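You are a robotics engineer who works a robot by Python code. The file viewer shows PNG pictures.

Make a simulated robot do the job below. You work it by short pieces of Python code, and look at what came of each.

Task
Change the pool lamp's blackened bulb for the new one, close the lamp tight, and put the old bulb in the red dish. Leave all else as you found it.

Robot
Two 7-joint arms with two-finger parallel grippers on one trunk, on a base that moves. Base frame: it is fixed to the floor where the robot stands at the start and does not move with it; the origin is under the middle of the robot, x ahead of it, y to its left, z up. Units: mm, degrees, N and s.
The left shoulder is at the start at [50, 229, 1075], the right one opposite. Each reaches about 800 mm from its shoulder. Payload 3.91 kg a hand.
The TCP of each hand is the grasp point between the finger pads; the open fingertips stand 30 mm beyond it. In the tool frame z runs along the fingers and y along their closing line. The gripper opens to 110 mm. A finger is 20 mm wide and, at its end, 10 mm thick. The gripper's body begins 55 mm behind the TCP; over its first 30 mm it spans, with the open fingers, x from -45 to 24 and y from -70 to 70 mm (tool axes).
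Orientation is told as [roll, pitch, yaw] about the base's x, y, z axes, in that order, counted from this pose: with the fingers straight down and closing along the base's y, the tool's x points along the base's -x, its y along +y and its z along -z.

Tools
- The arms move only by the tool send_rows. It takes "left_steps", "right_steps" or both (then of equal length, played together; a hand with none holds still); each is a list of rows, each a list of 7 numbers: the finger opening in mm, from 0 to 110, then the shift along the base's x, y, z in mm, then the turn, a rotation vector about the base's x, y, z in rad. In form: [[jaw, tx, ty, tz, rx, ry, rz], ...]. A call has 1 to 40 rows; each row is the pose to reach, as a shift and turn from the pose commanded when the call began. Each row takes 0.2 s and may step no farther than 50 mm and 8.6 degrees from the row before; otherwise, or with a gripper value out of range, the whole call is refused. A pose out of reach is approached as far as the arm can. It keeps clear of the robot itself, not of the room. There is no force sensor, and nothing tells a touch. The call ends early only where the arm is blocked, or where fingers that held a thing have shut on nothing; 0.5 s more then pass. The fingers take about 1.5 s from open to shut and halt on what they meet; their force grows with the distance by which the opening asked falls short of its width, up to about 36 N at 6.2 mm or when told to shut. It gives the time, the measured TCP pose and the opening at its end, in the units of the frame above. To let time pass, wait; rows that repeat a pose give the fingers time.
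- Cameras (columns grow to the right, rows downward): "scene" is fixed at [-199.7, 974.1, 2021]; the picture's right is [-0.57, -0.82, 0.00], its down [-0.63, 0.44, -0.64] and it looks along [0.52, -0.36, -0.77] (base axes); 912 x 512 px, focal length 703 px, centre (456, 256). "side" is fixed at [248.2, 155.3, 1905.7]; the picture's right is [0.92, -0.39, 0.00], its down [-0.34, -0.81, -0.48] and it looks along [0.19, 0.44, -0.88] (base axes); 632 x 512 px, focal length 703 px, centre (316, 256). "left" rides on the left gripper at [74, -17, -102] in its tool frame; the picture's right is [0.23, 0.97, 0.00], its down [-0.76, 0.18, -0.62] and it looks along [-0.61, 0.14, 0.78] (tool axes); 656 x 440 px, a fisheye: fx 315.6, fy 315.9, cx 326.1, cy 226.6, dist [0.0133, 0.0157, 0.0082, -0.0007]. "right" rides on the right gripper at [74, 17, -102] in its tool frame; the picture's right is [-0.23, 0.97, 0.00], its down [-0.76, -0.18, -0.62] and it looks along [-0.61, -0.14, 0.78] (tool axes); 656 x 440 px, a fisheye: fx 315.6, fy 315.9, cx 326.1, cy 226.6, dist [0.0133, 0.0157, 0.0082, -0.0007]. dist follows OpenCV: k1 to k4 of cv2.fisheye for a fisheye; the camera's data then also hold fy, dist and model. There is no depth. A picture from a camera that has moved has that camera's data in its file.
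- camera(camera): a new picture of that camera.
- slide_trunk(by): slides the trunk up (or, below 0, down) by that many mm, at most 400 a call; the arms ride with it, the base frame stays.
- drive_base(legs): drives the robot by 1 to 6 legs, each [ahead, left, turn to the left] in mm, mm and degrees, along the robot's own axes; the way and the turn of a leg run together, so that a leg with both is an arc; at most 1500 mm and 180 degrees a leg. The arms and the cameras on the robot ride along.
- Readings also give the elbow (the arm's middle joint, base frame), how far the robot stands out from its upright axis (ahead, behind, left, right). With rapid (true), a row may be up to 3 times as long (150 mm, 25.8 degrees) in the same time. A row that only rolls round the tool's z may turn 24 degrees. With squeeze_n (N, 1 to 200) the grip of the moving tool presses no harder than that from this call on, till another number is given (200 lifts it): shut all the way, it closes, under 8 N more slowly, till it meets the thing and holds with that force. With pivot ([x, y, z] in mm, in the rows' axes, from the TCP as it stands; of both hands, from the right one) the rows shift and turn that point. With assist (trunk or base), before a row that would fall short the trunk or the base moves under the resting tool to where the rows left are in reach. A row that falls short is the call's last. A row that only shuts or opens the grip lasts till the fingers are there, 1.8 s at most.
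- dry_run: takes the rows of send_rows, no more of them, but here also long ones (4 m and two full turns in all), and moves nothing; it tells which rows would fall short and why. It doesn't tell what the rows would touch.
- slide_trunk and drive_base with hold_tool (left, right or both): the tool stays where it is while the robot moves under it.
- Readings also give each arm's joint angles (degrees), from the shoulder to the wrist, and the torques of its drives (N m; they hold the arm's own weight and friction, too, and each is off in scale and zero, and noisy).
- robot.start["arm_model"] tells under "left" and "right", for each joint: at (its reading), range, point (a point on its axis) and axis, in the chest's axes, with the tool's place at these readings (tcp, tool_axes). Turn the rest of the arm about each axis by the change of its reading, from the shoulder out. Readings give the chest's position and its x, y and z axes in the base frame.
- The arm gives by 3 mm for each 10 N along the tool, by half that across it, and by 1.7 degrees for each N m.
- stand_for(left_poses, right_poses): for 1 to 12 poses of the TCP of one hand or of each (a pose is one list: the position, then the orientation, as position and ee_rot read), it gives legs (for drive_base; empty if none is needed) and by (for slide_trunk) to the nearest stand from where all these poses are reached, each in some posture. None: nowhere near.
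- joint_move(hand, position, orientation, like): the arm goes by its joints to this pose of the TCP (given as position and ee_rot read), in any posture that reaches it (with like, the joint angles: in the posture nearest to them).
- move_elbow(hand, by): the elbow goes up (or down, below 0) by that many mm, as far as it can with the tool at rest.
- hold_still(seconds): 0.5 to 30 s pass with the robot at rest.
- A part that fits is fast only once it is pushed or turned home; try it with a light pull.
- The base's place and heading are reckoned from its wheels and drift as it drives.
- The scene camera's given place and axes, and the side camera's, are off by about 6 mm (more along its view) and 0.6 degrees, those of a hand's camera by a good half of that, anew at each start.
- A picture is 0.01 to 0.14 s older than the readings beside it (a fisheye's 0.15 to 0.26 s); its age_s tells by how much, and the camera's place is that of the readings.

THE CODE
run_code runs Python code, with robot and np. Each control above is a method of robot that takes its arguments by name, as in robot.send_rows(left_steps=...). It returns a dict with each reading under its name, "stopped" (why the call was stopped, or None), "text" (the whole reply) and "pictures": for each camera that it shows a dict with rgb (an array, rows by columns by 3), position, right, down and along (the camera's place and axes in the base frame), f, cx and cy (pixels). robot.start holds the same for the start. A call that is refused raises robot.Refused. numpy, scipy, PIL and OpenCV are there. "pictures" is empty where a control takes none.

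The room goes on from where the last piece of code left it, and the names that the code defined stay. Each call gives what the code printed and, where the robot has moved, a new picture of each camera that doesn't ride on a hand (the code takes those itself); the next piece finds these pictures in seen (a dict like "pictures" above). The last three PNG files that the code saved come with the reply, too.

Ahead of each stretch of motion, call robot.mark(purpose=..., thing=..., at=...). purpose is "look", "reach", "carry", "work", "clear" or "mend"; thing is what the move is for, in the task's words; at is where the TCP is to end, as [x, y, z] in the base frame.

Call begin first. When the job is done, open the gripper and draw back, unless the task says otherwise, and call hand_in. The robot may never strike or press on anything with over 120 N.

Request:
begin()

```text
The code runs in /workdir/runs/start0.
time: 0.0
left_position: [269.8, 381.7, 1141.6]
left_ee_rot: [-0.1, 0.0, 0.0]
left_gripper_width: 110.0
left_joint angles: [21.8, 122.5, 9.6, 112.7, 132.6, -105.4, 25.1]
left_joint torques: [3.25, 7.87, 5.17, -3.5, 0.08, -0.01, 0.16]
left_elbow: [4.9, 485.6, 1239.4]
right_position: [416.5, 14.8, 1119.9]
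right_ee_rot: [0.0, 0.0, 0.0]
right_gripper_width: 110.0
right_joint angles: [108.4, 6.5, -69.7, 78.1, -75.1, 114.8, -101.8]
right_joint torques: [14.12, 1.59, 5.7, -1.72, 0.19, -0.01, 0.08]
right_elbow: [339.1, -248.0, 1178.7]
trunk travel left (down, up): [-295.0, 208.0]
robot x, y, heading: [-1.2, -2.1, 0.2]
stands out: [461.0, 295.0, 562.0, 312.0]
chest position: [-0.4, 1.1, 1075.3]
chest axes: [[1.0, 0.0, 0.0], [0.0, 1.0, 0.0], [0.0, 0.0, 1.0]]
at 0 s; pictures: scene, side
```

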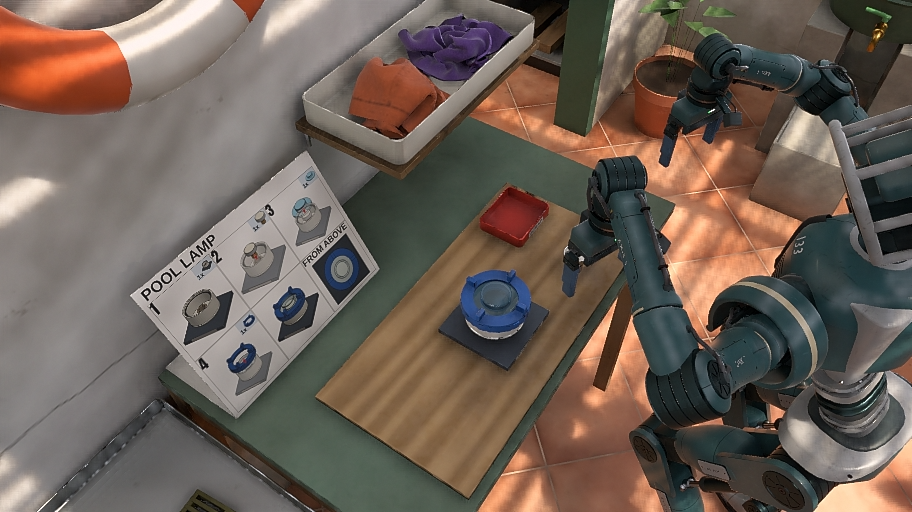

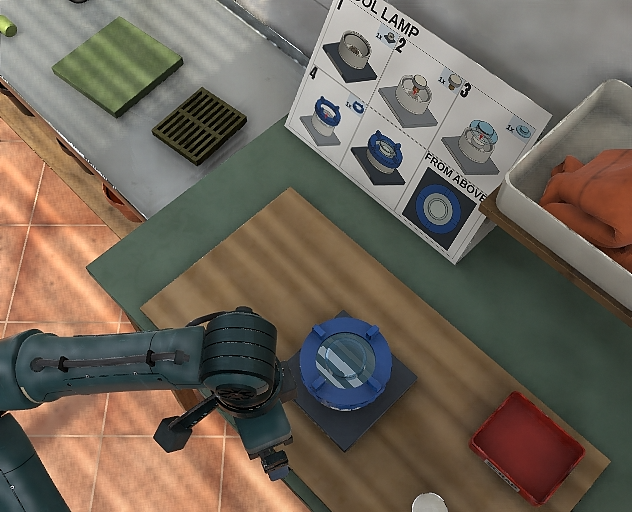

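```python
from PIL import Image
import cv2
print(robot.start.keys())
for k,v in robot.start.items():
    if k not in('pictures','text'): print(k,v)
P=robot.start['pictures']
for k,v in P.items(): print(k,{a:b for a,b in v.items() if a!='rgb'})
def crop(p,box,s,name):
    im=Image.fromarray(p['rgb']).crop(box); im=im.resize((im.width*s,im.height*s),Image.LANCZOS); im.save(name)
crop(P['scene'],(120,140,400,430),4,'a.png')
crop(P['side'],(270,0,570,280),4,'b.png')
crop(P['scene'],(420,170,640,390),5,'c.png')
```

```text
dict_keys(['stopped', 'text', 'time', 'left_position', 'left_ee_rot', 'left_gripper_width', 'left_joint angles', 'left_joint torques', 'left_elbow', 'right_position', 'right_ee_rot', 'right_gripper_width', 'right_joint angles', 'right_joint torques', 'right_elbow', 'trunk travel left (down, up)', 'robot x, y, heading', 'stands out', 'chest position', 'chest axes', 'pictures', 'arm_model'])
stopped None
time 0.0
left_position [269.8, 381.7, 1141.6]
left_ee_rot [-0.1, 0.0, 0.0]
left_gripper_width 110.0
left_joint angles [21.8, 122.5, 9.6, 112.7, 132.6, -105.4, 25.1]
left_joint torques [3.25, 7.87, 5.17, -3.5, 0.08, -0.01, 0.16]
left_elbow [4.9, 485.6, 1239.4]
right_position [416.5, 14.8, 1119.9]
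right_ee_rot [0.0, 0.0, 0.0]
right_gripper_width 110.0
right_joint angles [108.4, 6.5, -69.7, 78.1, -75.1, 114.8, -101.8]
right_joint torques [14.12, 1.59, 5.7, -1.72, 0.19, -0.01, 0.08]
right_elbow [339.1, -248.0, 1178.7]
trunk travel left (down, up) [-295.0, 208.0]
robot x, y, heading [-1.2, -2.1, 0.2]
stands out [461.0, 295.0, 562.0, 312.0]
chest position [-0.4, 1.1, 1075.3]
chest axes [[1.0, 0.0, 0.0], [0.0, 1.0, 0.0], [0.0, 0.0, 1.0]]
arm_model {'left': {'at': [21.79, 122.47, 9.63, 112.67, 132.56, -105.43, 25.09], 'range': [[-66.0, 170.0], [-23.0, 147.0], [-147.0, 147.0], [2.0, 144.0], [-164.0, 164.0], [-115.0, 115.0], [-172.0, 172.0]], 'point': [[50.0, 164.6, 0.0], [50.0, 229.0, 0.0], [31.5, 307.5, 46.4], [5.5, 488.7, 164.5], [92.3, 464.5, 203.1], [270.4, 381.2, 257.5], [270.4, 381.2, 202.5]], 'axis': [[0.0, -1.0, 0.0], [0.9285, 0.0, 0.3713], [0.1993, -0.8437, -0.4985], [0.4642, 0.5293, -0.7102], [-0.8732, 0.408, -0.2666], [-0.4235, -0.9059, 0.0004], [-0.0004, 0.0006, 1.0]], 'slides': [False, False, False, False, False, False, False], 'tcp': [270.5, 381.1, 67.5], 'tool_axes': [[-1.0, -0.0006, -0.0004], [-0.0006, 1.0, -0.0006], [0.0004, -0.0006, -1.0]]}, 'right': {'at': [108.44, 6.52, -69.74, 78.12, -75.13, 114.78, -101.8], 'range': [[-66.0, 170.0], [-23.0, 147.0], [-147.0, 147.0], [2.0, 144.0], [-164.0, 164.0], [-115.0, 115.0], [-172.0, 172.0]], 'point': [[50.0, -164.6, 0.0], [50.0, -229.0, 0.0], [137.7, -239.6, 29.2], [342.0, -245.6, 104.7], [378.3, -166.3, 149.6], [416.2, 15.0, 235.1], [416.2, 15.0, 180.1]], 'axis': [[0.0, -1.0, 0.0], [0.3164, 0.0, -0.9486], [0.9425, -0.1136, 0.3143], [-0.3341, -0.3441, 0.8775], [0.1858, 0.8887, 0.4192], [-0.9788, 0.2046, 0.0], [0.0, 0.0001, -1.0]], 'slides': [False, False, False, False, False, False, False], 'tcp': [416.2, 15.0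, 45.1], 'tool_axes': [[-1.0, 0.0001, 0.0], [0.0001, 1.0, 0.0001], [0.0, 0.0001, -1.0]]}}
scene {'position': array([-199.7,  974.1, 2021. ]), 'right': array([-0.5674, -0.8234,  0.    ]), 'down': array([-0.6348,  0.4374, -0.637 ]), 'along': array([ 0.5245, -0.3614, -0.7709]), 'f': 703.4, 'cx': 456.0, 'cy': 256.0, 'age_s': 0.076}
right {'position': array([ 343.5,   31.2, 1221.4]), 'right': array([0.2266, 0.974 , 0.0018]), 'down': array([ 0.7617, -0.1783,  0.623 ]), 'along': array([ 0.6071, -0.1398, -0.7823]), 'f': 315.6, 'cx': 326.1, 'cy': 226.6, 'fy': 315.9, 'dist': array([ 0.0133,  0.0157,  0.0082, -0.0007]), 'model': 'fisheye', 'age_s': 0.221}
left {'position': array([ 196.8,  365.6, 1243.5]), 'right': array([-2.275e-01,  9.738e-01, -6.000e-04]), 'down': array([0.761 , 0.1781, 0.6238]), 'along': array([ 0.6076,  0.1415, -0.7815]), 'f': 315.6, 'cx': 326.1, 'cy': 226.6, 'fy': 315.9, 'dist': array([ 0.0133,  0.0157,  0.0082, -0.0007]), 'model': 'fisheye', 'age_s': 0.229}
side {'position': array([ 248.2,  155.3, 1905.7]), 'right': array([ 0.9216, -0.3881,  0.    ]), 'down': array([-0.3406, -0.809 , -0.479 ]), 'along': array([ 0.1859,  0.4415, -0.8778]), 'f': 703.4, 'cx': 316.0, 'cy': 256.0, 'age_s': 0.1}
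at 0 s; pictures: a.png, b.png, c.png
```

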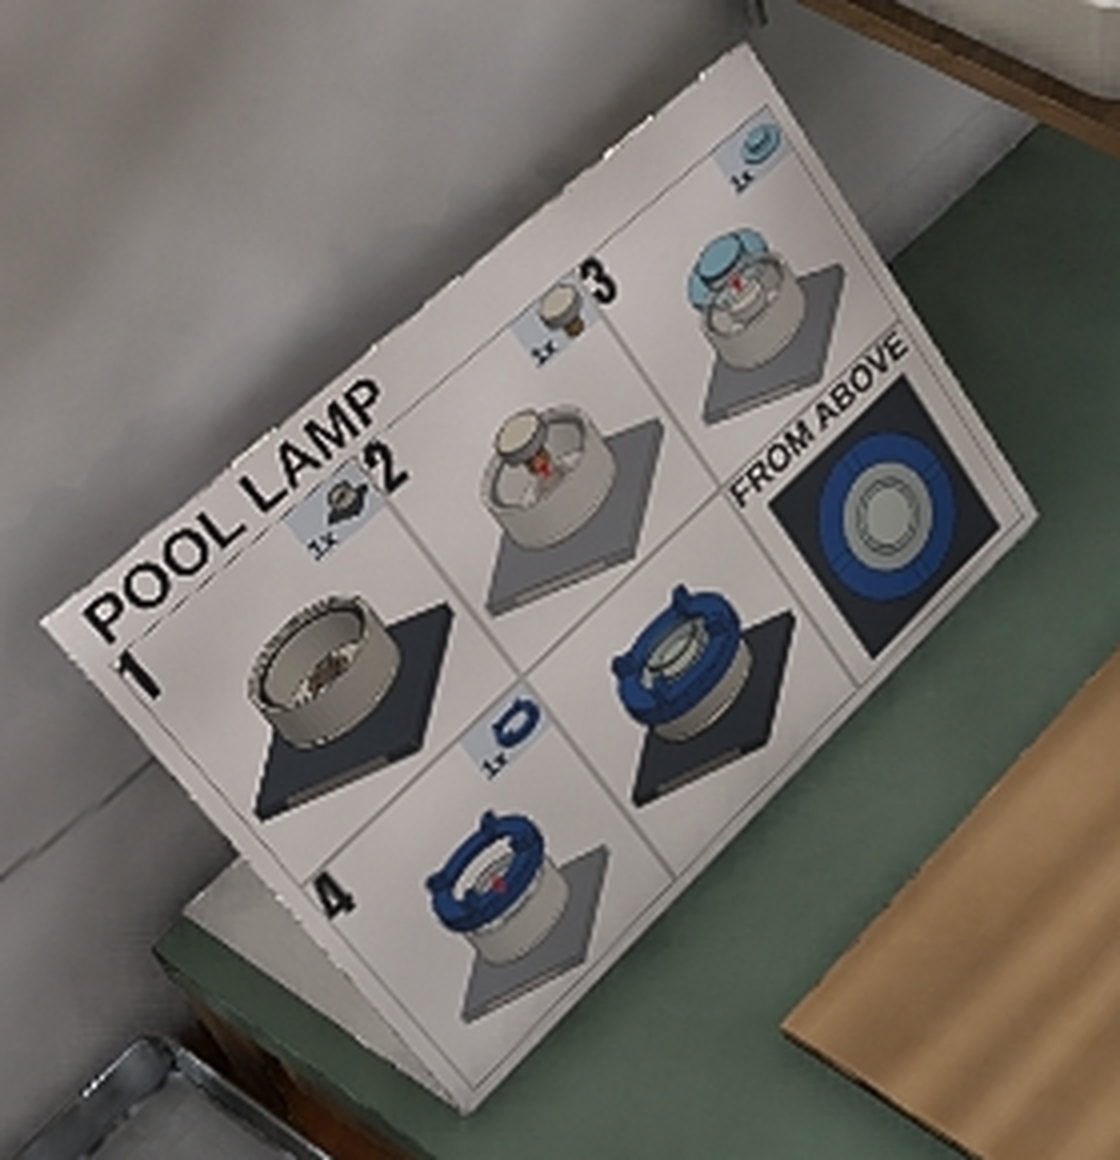

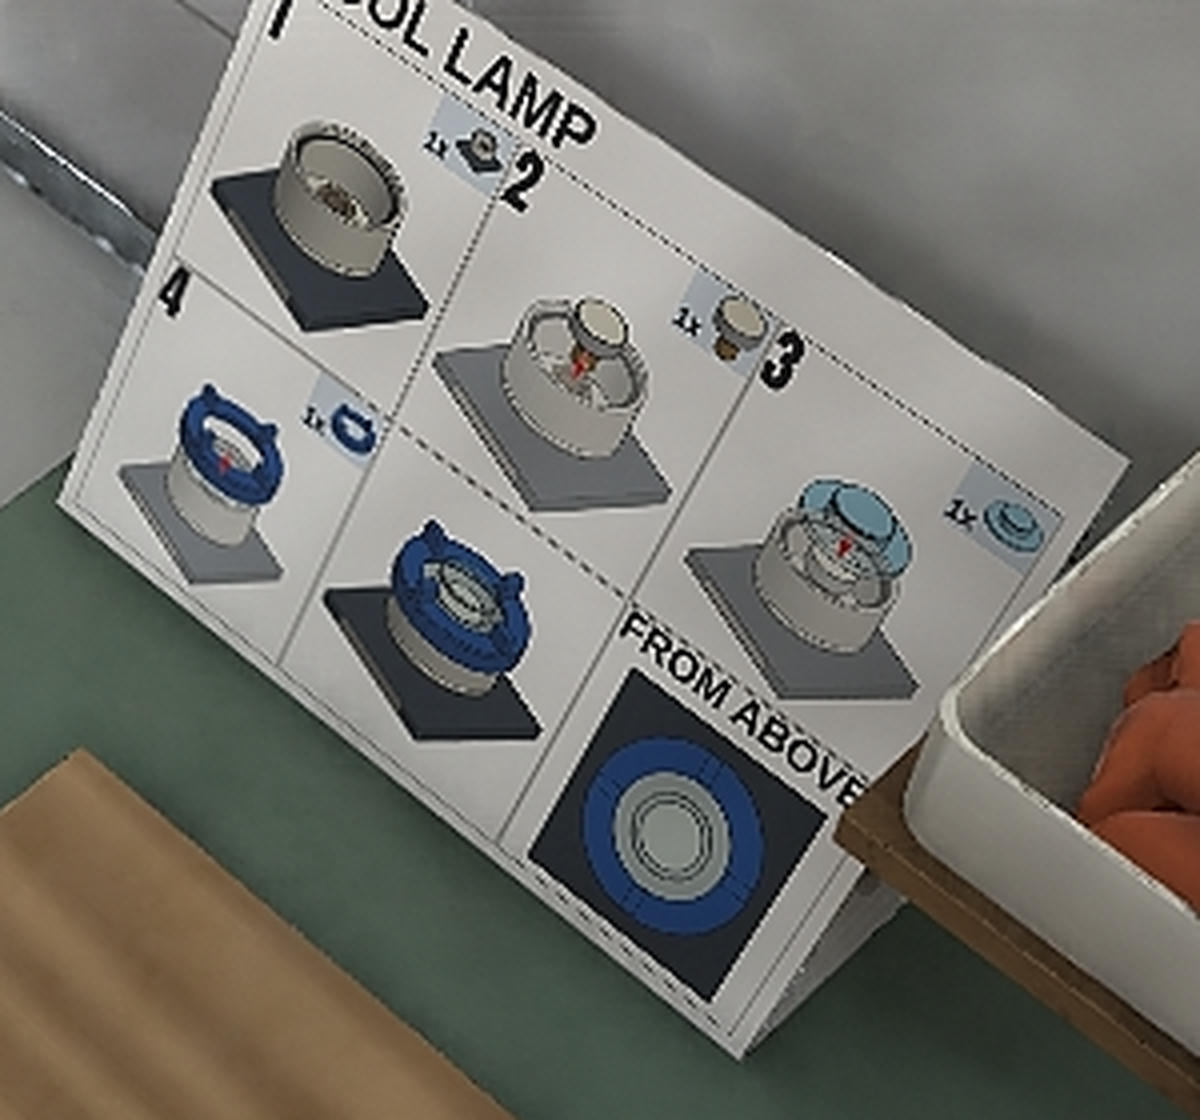

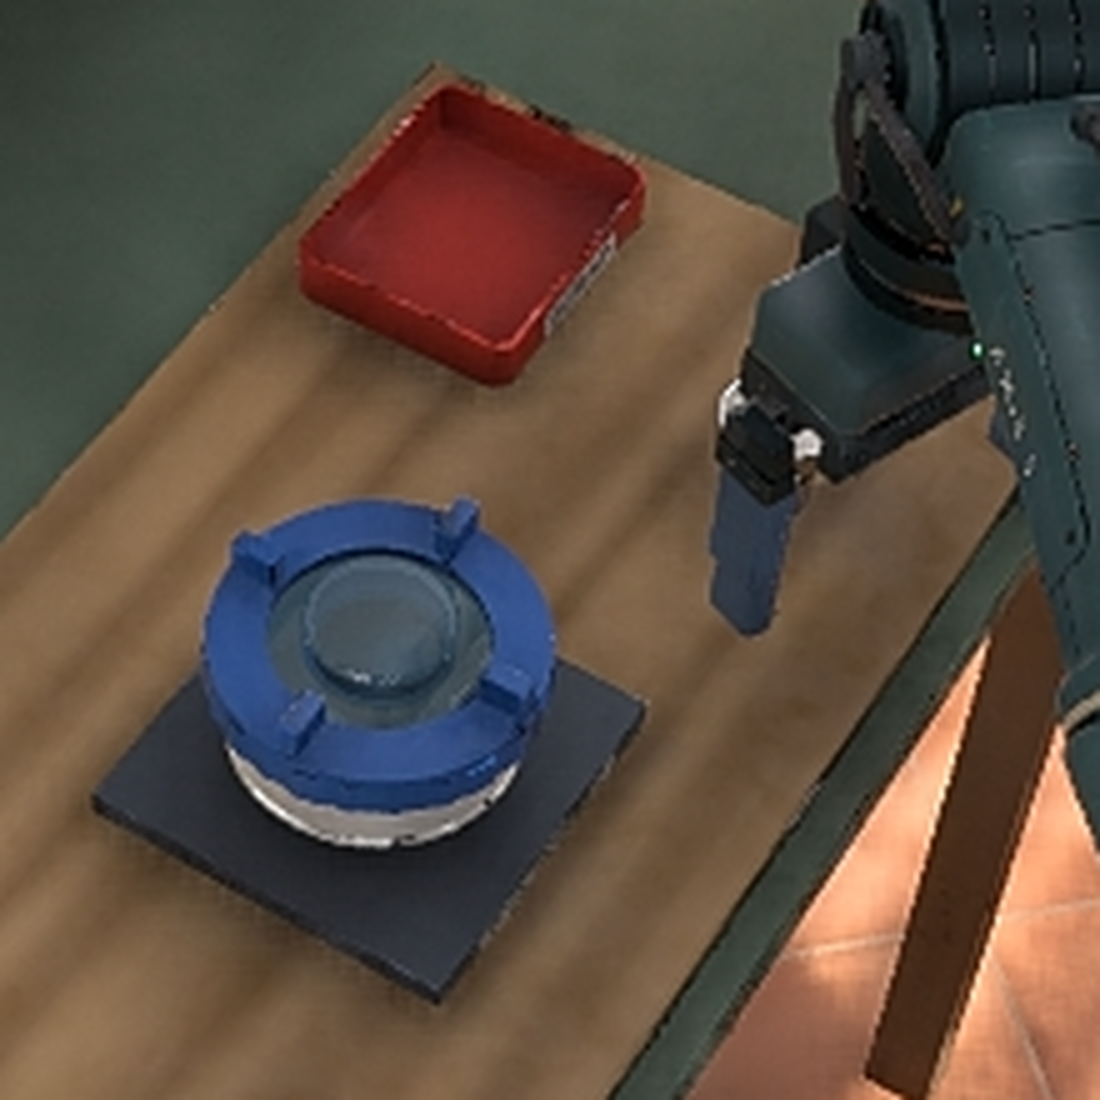

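```python
crop(P['left'],(0,0,656,440),2,'a.png')
crop(P['right'],(0,0,656,440),2,'b.png')
crop(P['side'],(270,290,610,512),4,'c.png')
```

```text
at 0 s; pictures: a.png, b.png, c.png
```

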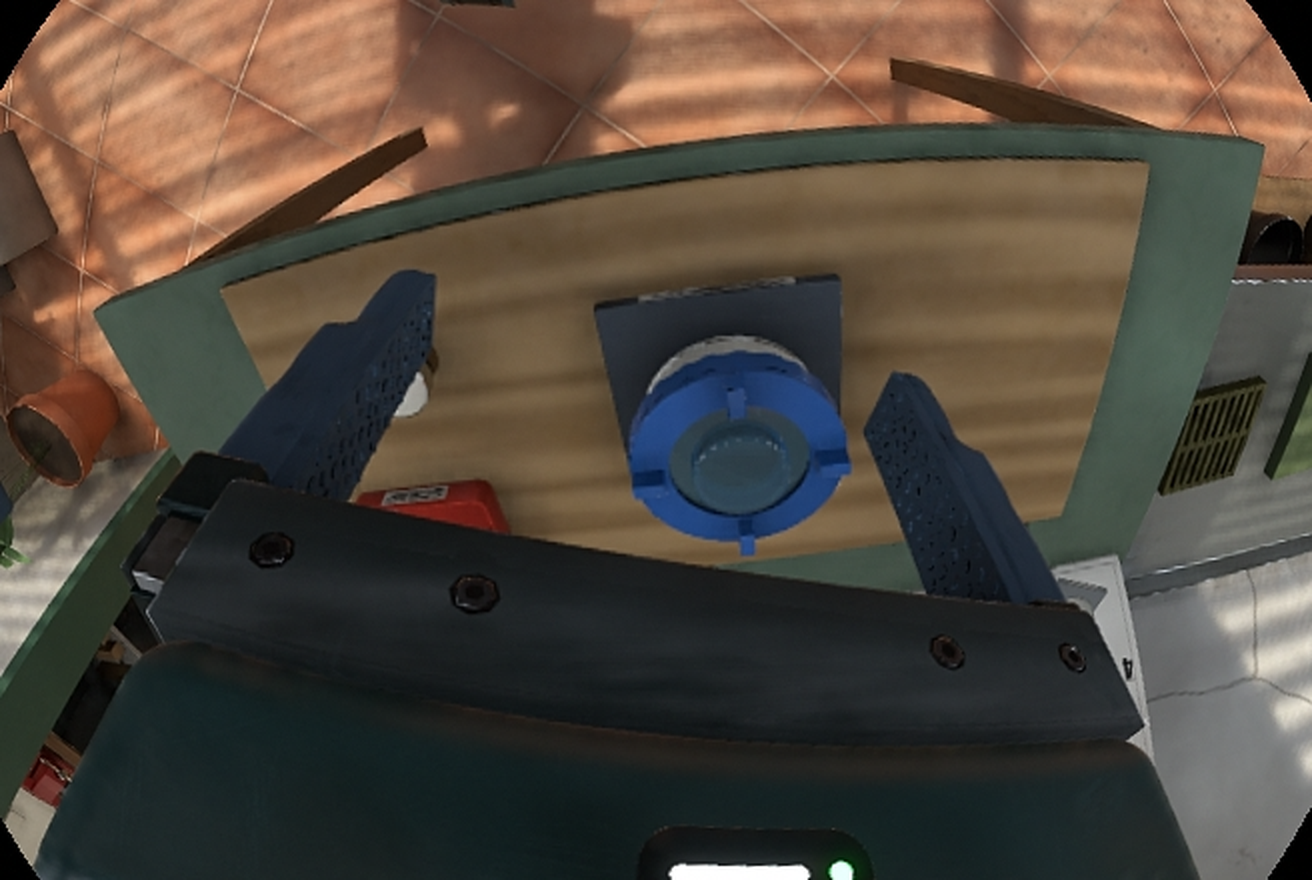

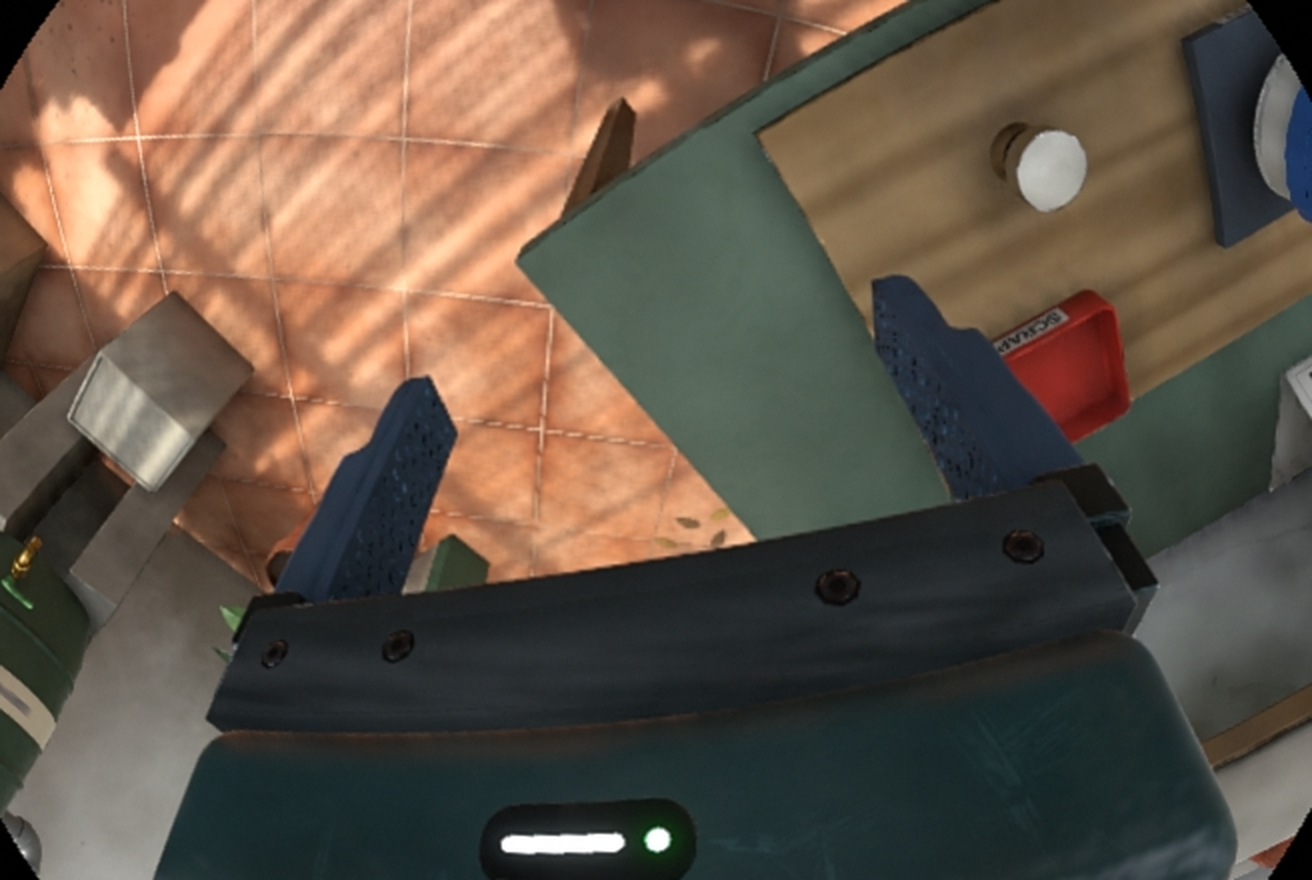

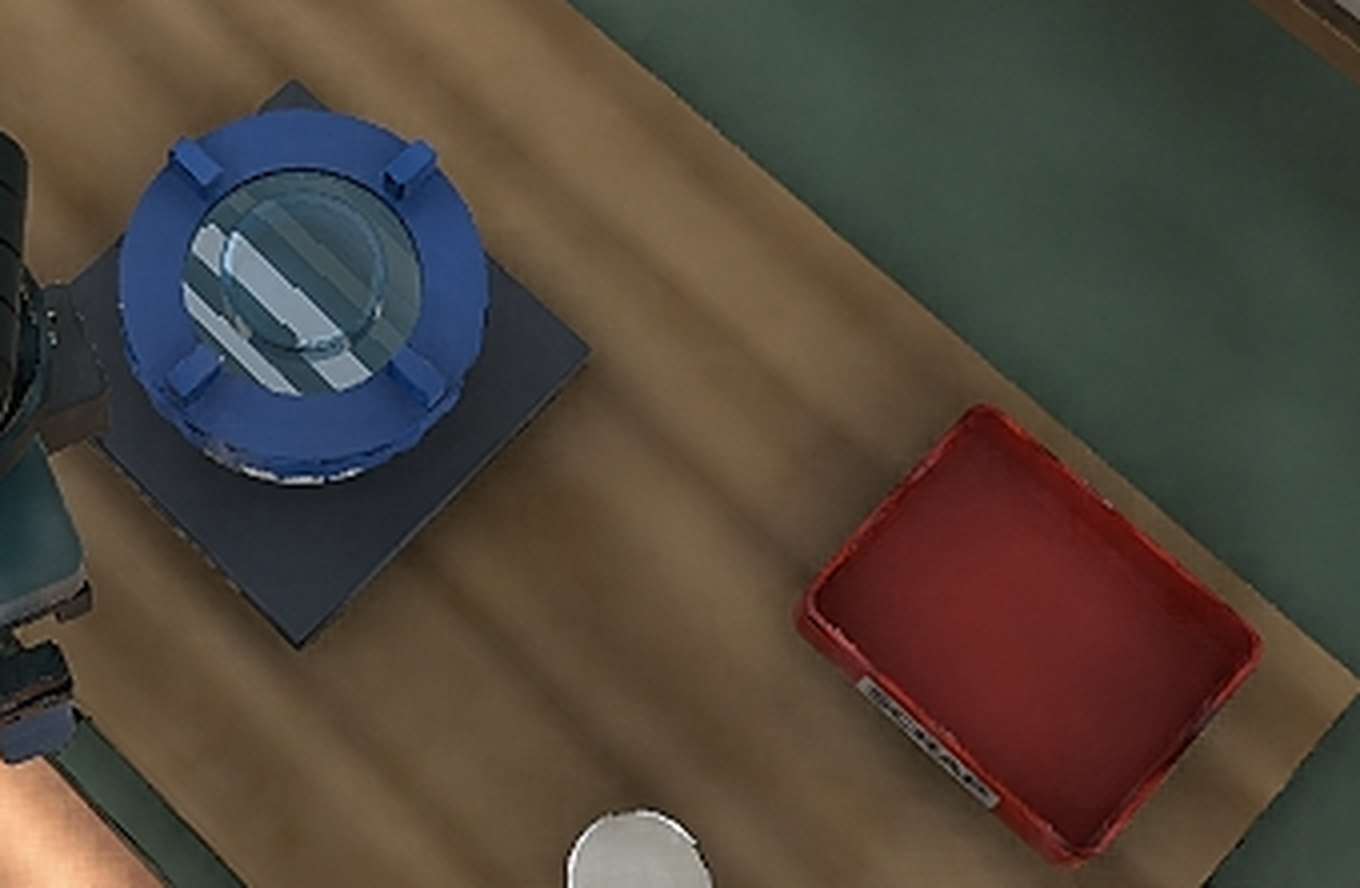

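```python
def ray(p,u,v):
    if p.get('model')=='fisheye':
        K=np.array([[p['f'],0,p['cx']],[0,p['fy'],p['cy']],[0,0,1.]])
        xd=(u-p['cx'])/p['f']; yd=(v-p['cy'])/p['fy']; td=np.hypot(xd,yd); k=p['dist']; t=td
        for _ in range(20):
            f=t*(1+k[0]*t**2+k[1]*t**4+k[2]*t**6+k[3]*t**8)-td
            df=1+3*k[0]*t**2+5*k[1]*t**4+7*k[2]*t**6+9*k[3]*t**8
            t-=f/df
        s=np.sin(t)/max(td,1e-9); c=np.array([xd*s,yd*s,np.cos(t)])
    else:
        c=np.array([(u-p['cx'])/p['f'],(v-p['cy'])/p['f'],1.])
    d=c[0]*np.array(p['right'])+c[1]*np.array(p['down'])+c[2]*np.array(p['along'])
    return np.array(p['position'],float),d/np.linalg.norm(d)
def proj(p,X):
    X=np.atleast_2d(X).astype(float)-p['position']
    x=X@np.array(p['right']);y=X@np.array(p['down']);z=X@np.array(p['along'])
    if p.get('model')=='fisheye':
        r=np.hypot(x,y);t=np.arctan2(r,z);k=p['dist'];td=t*(1+k[0]*t**2+k[1]*t**4+k[2]*t**6+k[3]*t**8)
        return np.c_[p['cx']+p['f']*td*x/np.maximum(r,1e-9),p['cy']+p['fy']*td*y/np.maximum(r,1e-9)]
    return np.c_[p['cx']+p['f']*x/z,p['cy']+p['f']*y/z]
def tri(obs):
    A=np.zeros((3,3));b=np.zeros(3);R=[]
    for p,u,v in obs:
        o,d=ray(p,u,v);M=np.eye(3)-np.outer(d,d);A+=M;b+=M@o;R.append((o,M))
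    X=np.linalg.solve(A,b)
    return X.round(1),[round(float(np.linalg.norm(M@(X-o))),1) for o,M in R]
def onz(p,u,v,z):
    o,d=ray(p,u,v);return o+d*(z-o[2])/d[2]
S,D,L,Rr=P['scene'],P['side'],P['left'],P['right']
# from crop coords: orig=(c+0.5)/s-0.5+off
def cs(x,y): return (S,420+(x+.5)/5-.5,170+(y+.5)/5-.5)
def cd(x,y): return (D,270+(x+.5)/4-.5,290+(y+.5)/4-.5)
def cl(x,y): return (L,(x+.5)/2-.5,(y+.5)/2-.5)
def cr(x,y): return (Rr,(x+.5)/2-.5,(y+.5)/2-.5)
print('plate near-right',tri([cs(645,705),cd(299,645),cl(595,308),cr(1186,42)]))
print('plate near-left',tri([cs(438,990),cl(840,278)]))
print('plate far-left',tri([cs(93,797),cd(295,80)]))
print('plate far-right',tri([cd(590,348),cr(1226,246)]))
print('board nl',tri([(S,469,497),(D,141,308),cl(1148,161)]))
print('board fl',tri([(S,317,397),(D,290,187),cl(1063,517)]))
print('board fr',tri([(S,507,183),(D,610,461)]))
print('board nr',tri([cl(221,290),cr(757,133)]))
print('lug near',tri([cs(510,680),cd(195,372),cl(737,404)]))
print('lug left',tri([cs(300,712),cd(195,160),cl(832,465)]))
print('lug far',tri([cs(256,549),cd(412,162),cl(747,537)]))
print('lug right',tri([cs(458,517),cd(418,372),cl(648,486)]))
print('lens',tri([cs(382,615),cd(303,268),cl(741,474)]))
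print('bulb',tri([cd(640,880),cr(1051,170)]))
print('dish c', tri([cs(303,250),cd(982,405),cr(1128,405)]),tri([cs(500,357),cd(803,605),cr(1108,300)]),tri([cs(645,175),cd(1070,860)]),tri([cs(445,88),cd(1262,645)]))
```

```text
plate near-right (array([376. , 363.6, 864.9]), [11.5, 4.8, 6.8, 1.9])
plate near-left (array([308.4, 512.9, 878.6]), [6.5, 6.5])
plate far-left (array([464.2, 567.5, 861.4]), [8.3, 8.3])
plate far-right (array([525.2, 422.2, 870.8]), [3.3, 3.3])
board nl (array([160. , 708.7, 855.6]), [10.2, 9.8, 6.5])
board fl (array([470.5, 830.8, 864.7]), [12.8, 10.9, 8.5])
board fr (array([729.4, 196.5, 844.5]), [10.7, 10.7])
board nr (array([418.6,  77. , 851.3]), [2.2, 2.2])
lug near (array([366.3, 446.3, 962. ]), [11.1, 7.4, 7.5])
lug left (array([397.3, 518. , 961. ]), [9.1, 7.0, 4.5])
lug far (array([468.8, 487.4, 959.6]), [9.0, 7.8, 4.8])
lug right (array([437.9, 414.9, 960.2]), [9.9, 7.1, 5.3])
lens (array([416.8, 466.2, 959.7]), [9.4, 7.1, 5.4])
bulb (array([450.3, 239.5, 894.5]), [1.9, 1.9])
dish c (array([640.3, 339.1, 884.9]), [10.1, 9.0, 1.7]) (array([546. , 301.9, 878.9]), [10.0, 7.4, 3.4]) (array([589.4, 185.2, 880.1]), [7.0, 7.0]) (array([691.7, 221.7, 874.5]), [9.6, 9.6])
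at 0 s; pictures: none, as the robot has not moved
```

```python
crop(L,(280,125,440,285),7,'a.png')
crop(Rr,(480,0,656,130),7,'b.png')
# rectify sheet from side view
src=np.float32([[334,-22],[552,115],[455,264],[284,126]])
src2=np.float32([[130,296],[307,151],[380,269],[237,418]])
W,H=1400,990
dst=np.float32([[0,0],[W,0],[W,H],[0,H]])
A=cv2.warpPerspective(S['rgb'],cv2.getPerspectiveTransform(src2,dst),(W,H),flags=cv2.INTER_CUBIC)
Image.fromarray(A).save('c.png')
```

```text
at 0 s; pictures: a.png, b.png, c.png
```

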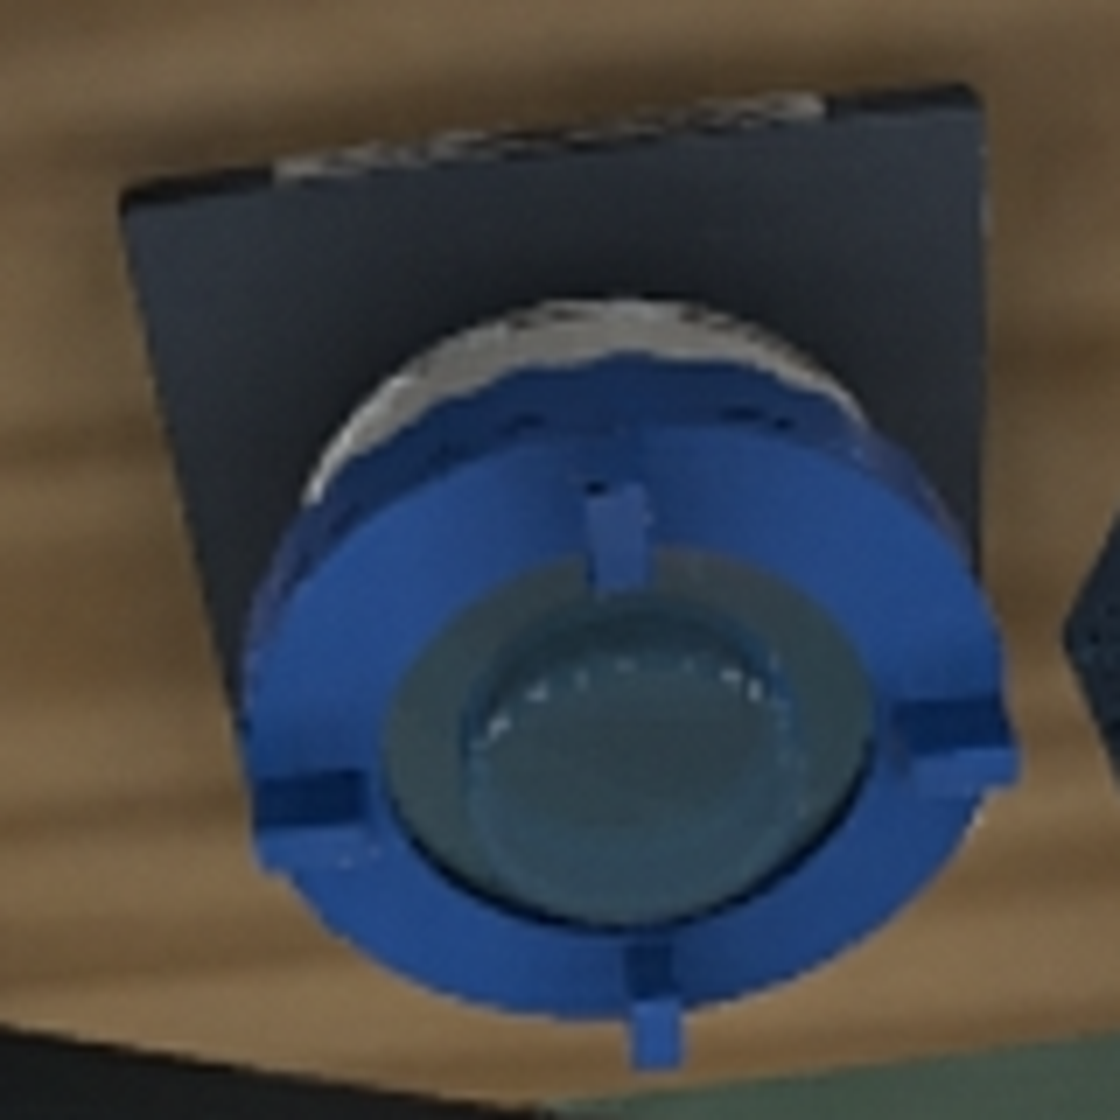

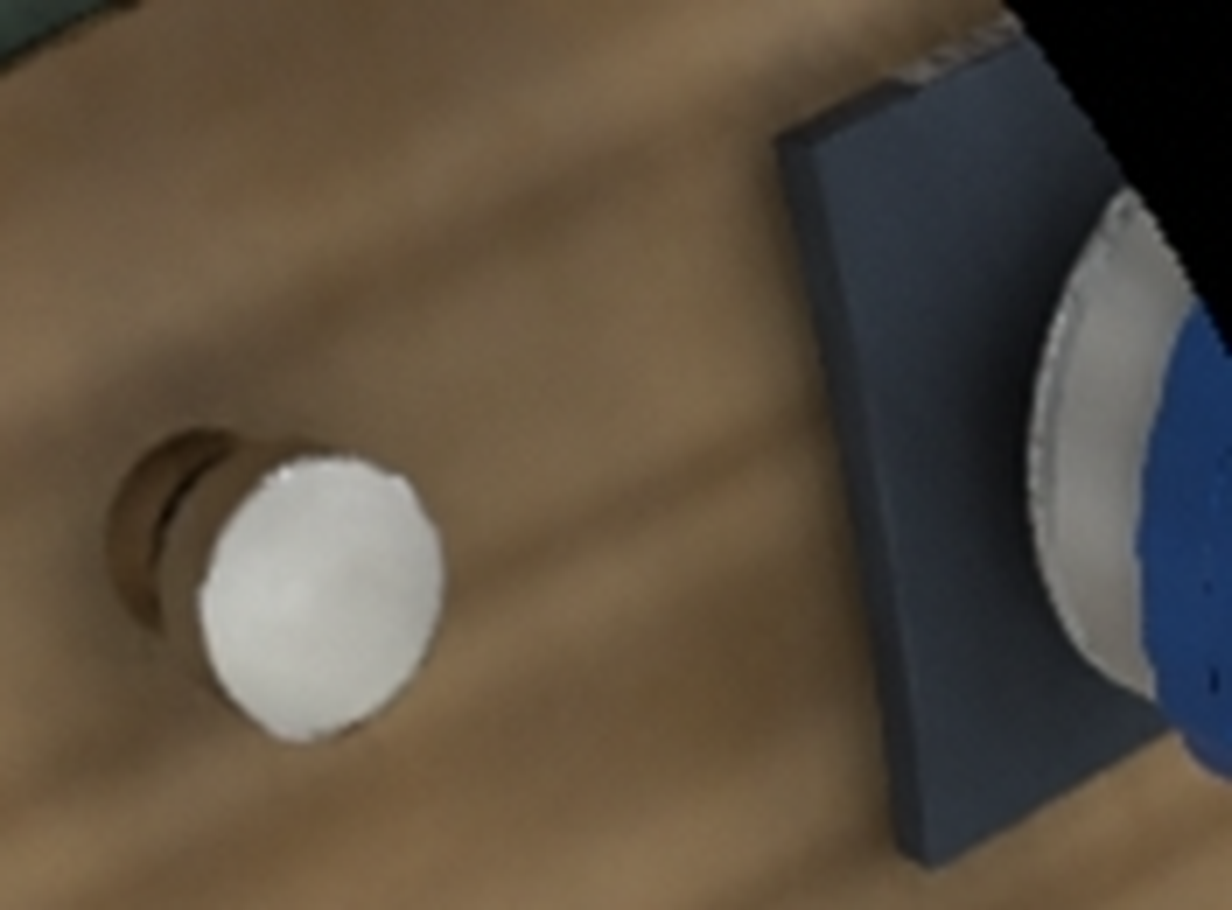

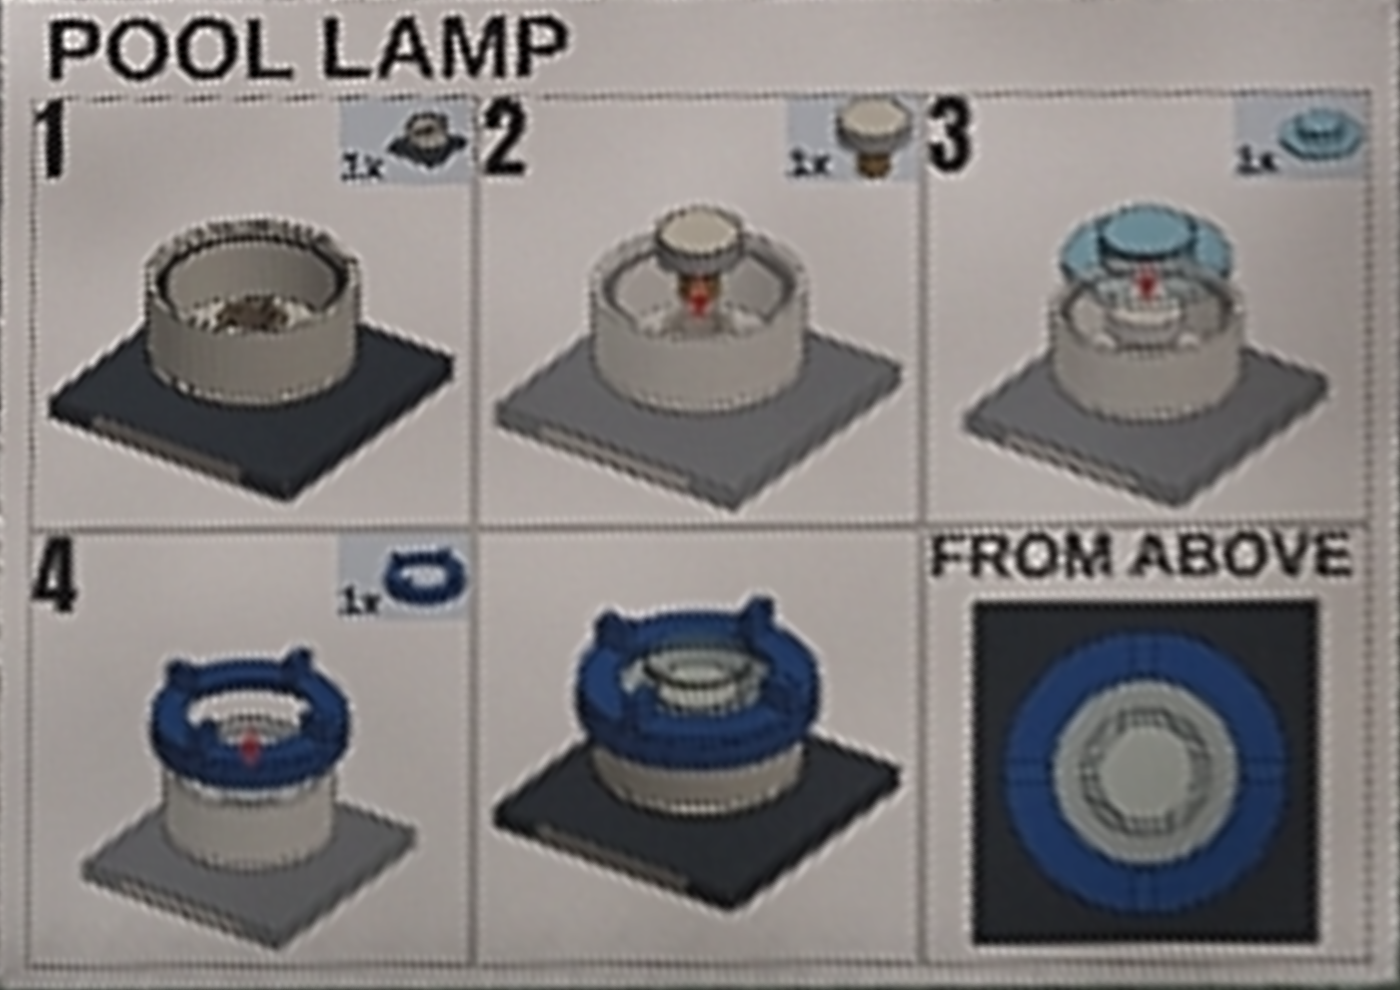

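```python
from scipy.spatial.transform import Rotation as Rot
print('shelf corner',tri([(S,403,174),(D,479,206)]))
print('shelf right corner on same z',onz(S,541,42,tri([(S,403,174),(D,479,206)])[0][2]))
print('sheet',tri([(S,380,269),(D,455,264)]),tri([(S,237,418),(D,284,126)]),tri([(S,307,151),(D,552,115)]))
cmd={'p':np.array([269.8,381.7,1141.6]),'yaw':0.0,'jaw':110.}
def rows_from(poses):
    return [[float(j),*(np.array(p,float)-cmd['p']).tolist(),0.,0.,float(np.radians(y-cmd['yaw']))] for p,y,j in poses]
C=np.array([417.,466.])
def lugpose(th,z,r=55.5): return np.array([C[0]+r*np.cos(np.radians(th)),C[1]+r*np.sin(np.radians(th)),z])
ps=[(cmd['p']+(lugpose(-158,1030)-cmd['p'])*s,-158*s,40) for s in(.25,.5,.75,1)]+[(lugpose(t,978),t,40) for t in np.arange(-158,165,20)]
r=robot.dry_run(left_steps=rows_from(ps)); print(r['text']); print(r.keys())
crop(L,(80,120,260,270),6,'a.png');crop(L,(410,170,560,320),6,'b.png')
```

```text
shelf corner (array([ 629.6,  526.7, 1130.5]), [7.5, 7.5])
shelf right corner on same z [ 801.8422512    57.56437445 1130.5       ]
sheet (array([676.5, 577.9, 842.4]), [10.1, 10.1]) (array([520.9, 970.9, 841.7]), [6.7, 6.7]) (array([ 813.3,  633. , 1106.9]), [9.0, 9.0])
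every row is in reach
dict_keys(['stopped', 'text', 'every row is in reach', 'pictures'])
at 0 s; pictures: scene, side, a.png, b.png
```

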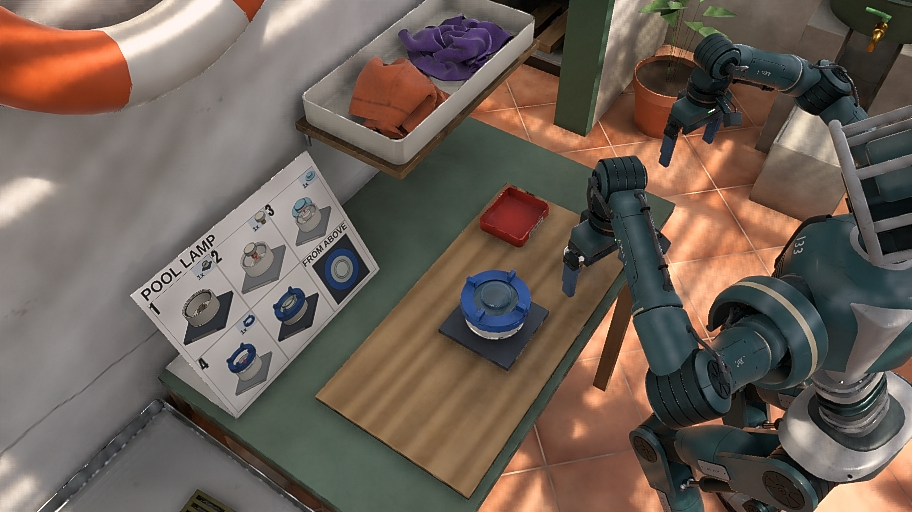

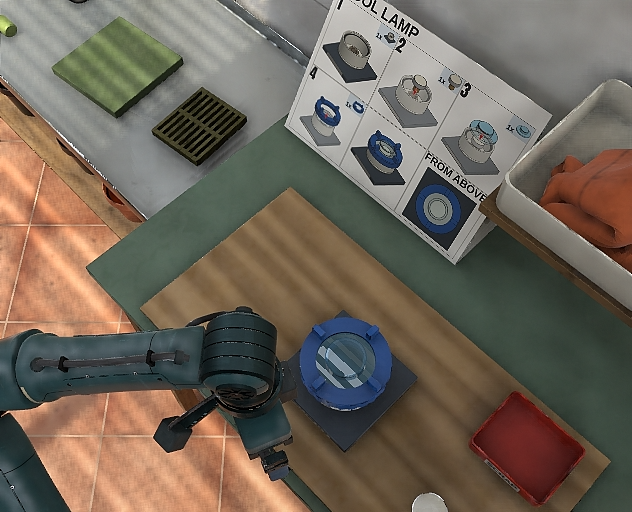

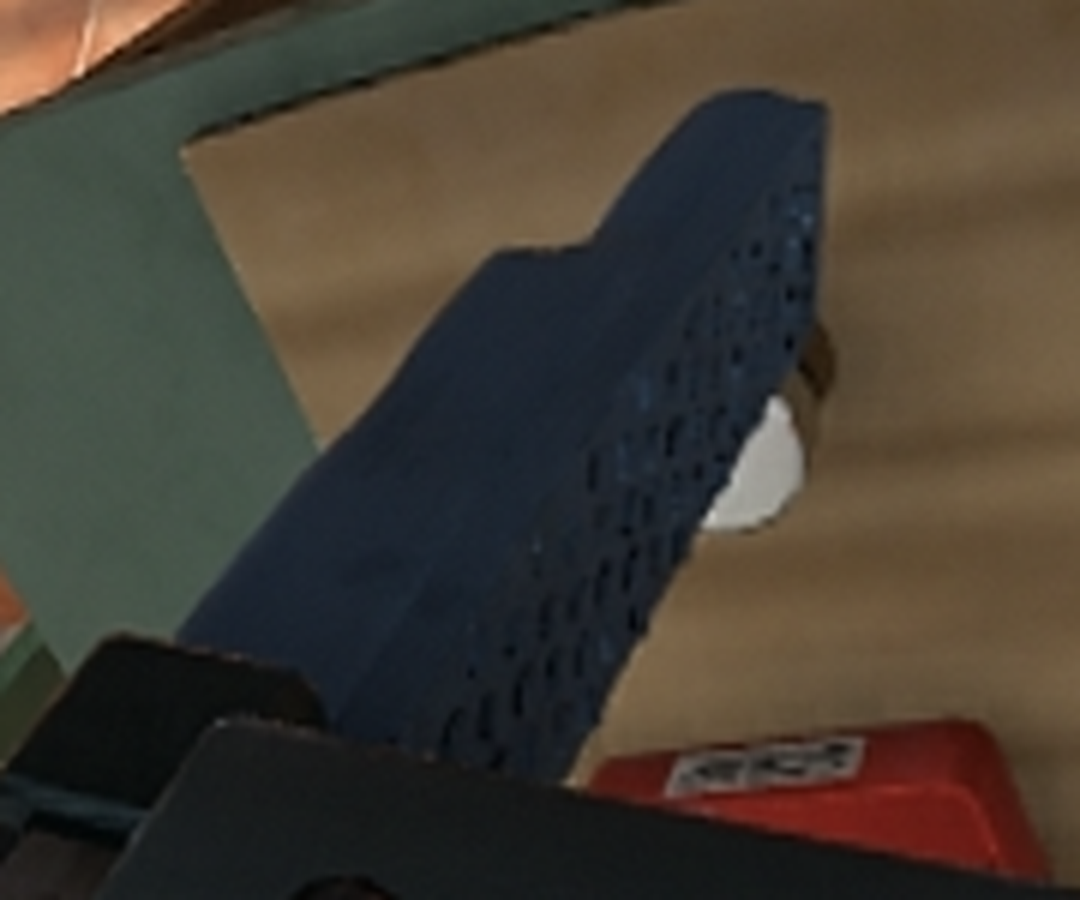

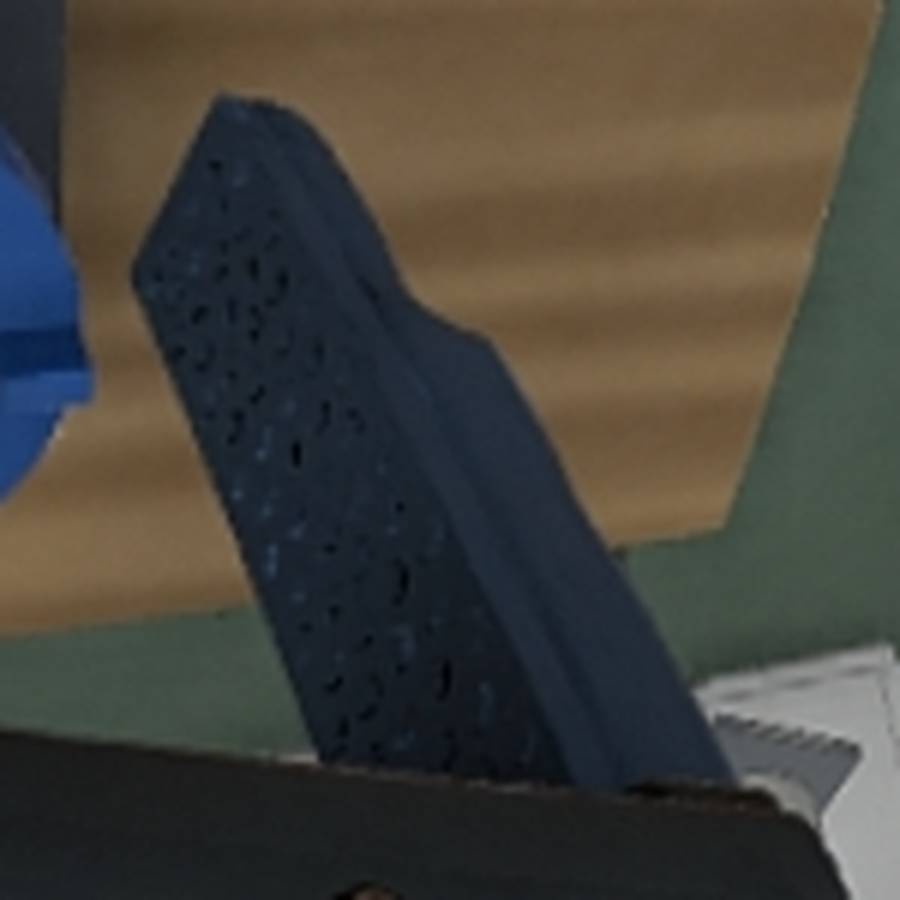

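```python
LOG=[];VIEWS={'L0':L,'R0':Rr,'S0':S,'D0':D}
TOOLP={'L0':(np.array(robot.start['left_position']),np.array(robot.start['left_ee_rot']))}
def prof(n,ramp=2):
    v=np.array([min(1,(i+1)/(ramp+1),(n-i)/(ramp+1)) for i in range(n)]);return np.cumsum(v)/v.sum()
def line(p,yaw=None,jaw=None,step=35,dstep=8.3,start=None,ramp=2):
    p0,y0,j0=start if start is not None else (cmd['p'],cmd['yaw'],cmd['jaw'])
    p=np.array(p,float);yaw=y0 if yaw is None else yaw;jaw=j0 if jaw is None else jaw
    for n in range(1,200):
        s=prof(n,ramp);m=np.diff(np.r_[0,s]).max()
        if m*np.linalg.norm(p-p0)<=step and m*abs(yaw-y0)<=dstep:break
    return [(p0+(p-p0)*k,y0+(yaw-y0)*k,jaw) for k in s]
def wrap(a): return (a+180)%360-180
def go(poses,**kw):
    global last
    r=robot.send_rows(left_steps=rows_from(poses),**kw);last=r
    p,y,j=poses[-1];cmd.update(p=np.array(p,float),yaw=float(y),jaw=float(j))
    e=np.array(r['left_position'])-cmd['p']
    print('t',r['time'],'pos',r['left_position'],'err',e.round(1),'rot',r['left_ee_rot'],'dyaw',round(wrap(r['left_ee_rot'][2]-y),1),'jaw',r['left_gripper_width'],'stopped',r['stopped'])
    print('   q',r['left_joint angles'],'tau',r['left_joint torques'])
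    if r['stopped']: print(r['text'])
    LOG.append((dict(cmd),{k:v for k,v in r.items() if k!='pictures'}))
    return r
def snap(name,save=None,s=2):
    r=robot.camera(camera='left');p=r['pictures']['left'];VIEWS[name]=p
    TOOLP[name]=(np.array(last['left_position']),np.array(last['left_ee_rot']))
    if save: crop(p,(0,0,656,440),s,save)
    return p
tgt=lugpose(-158.4,1025)
robot.mark(purpose='reach',thing="pool lamp's ring",at=[365,446,978])
r=go(line(tgt,-158.4,40))
print(r['text'],r['pictures'].keys())
L1=snap('L1','a.png')
```

```text
t 4.9 pos [366.4, 445.4, 1025.9] err [ 1.  -0.2  0.9] rot [-0.2, -0.3, -158.4] dyaw 0.0 jaw 40.3 stopped None
   q [-7.2, 107.0, 20.0, 103.6, 109.5, -97.9, -139.5] tau [7.42, 9.84, 6.33, -2.15, -0.08, -0.05, 0.14]
time: 4.9
left_position: [366.4, 445.4, 1025.9]
left_ee_rot: [-0.2, -0.3, -158.4]
left_gripper_width: 40.3
left_joint angles: [-7.2, 107.0, 20.0, 103.6, 109.5, -97.9, -139.5]
left_joint torques: [7.42, 9.84, 6.33, -2.15, -0.08, -0.05, 0.14]
left_elbow: [82.2, 522.5, 1165.3]
right_position: [416.6, 14.7, 1119.9]
right_ee_rot: [0.0, 0.0, 0.0]
right_gripper_width: 110.0
right_joint angles: [108.4, 6.5, -69.8, 78.2, -75.1, 114.7, -101.8]
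right_joint torques: [14.07, 1.57, 5.52, -1.64, 0.18, -0.01, 0.09]
right_elbow: [343.3, -244.6, 1179.5]
left joints allow a turn about the tool's z of: [30.0, -330.0]
trunk travel left (down, up): [-295.0, 208.0]
robot x, y, heading: [-1.2, -2.1, 0.2]
stands out: [461.0, 295.0, 589.0, 313.0]
chest position: [-0.4, 1.0, 1075.7]
chest axes: [[1.0, 0.0, -0.0001], [0.0, 1.0, 0.0001], [0.0001, -0.0001, 1.0]] dict_keys([])
at 5 s; pictures: scene, side, a.png
```

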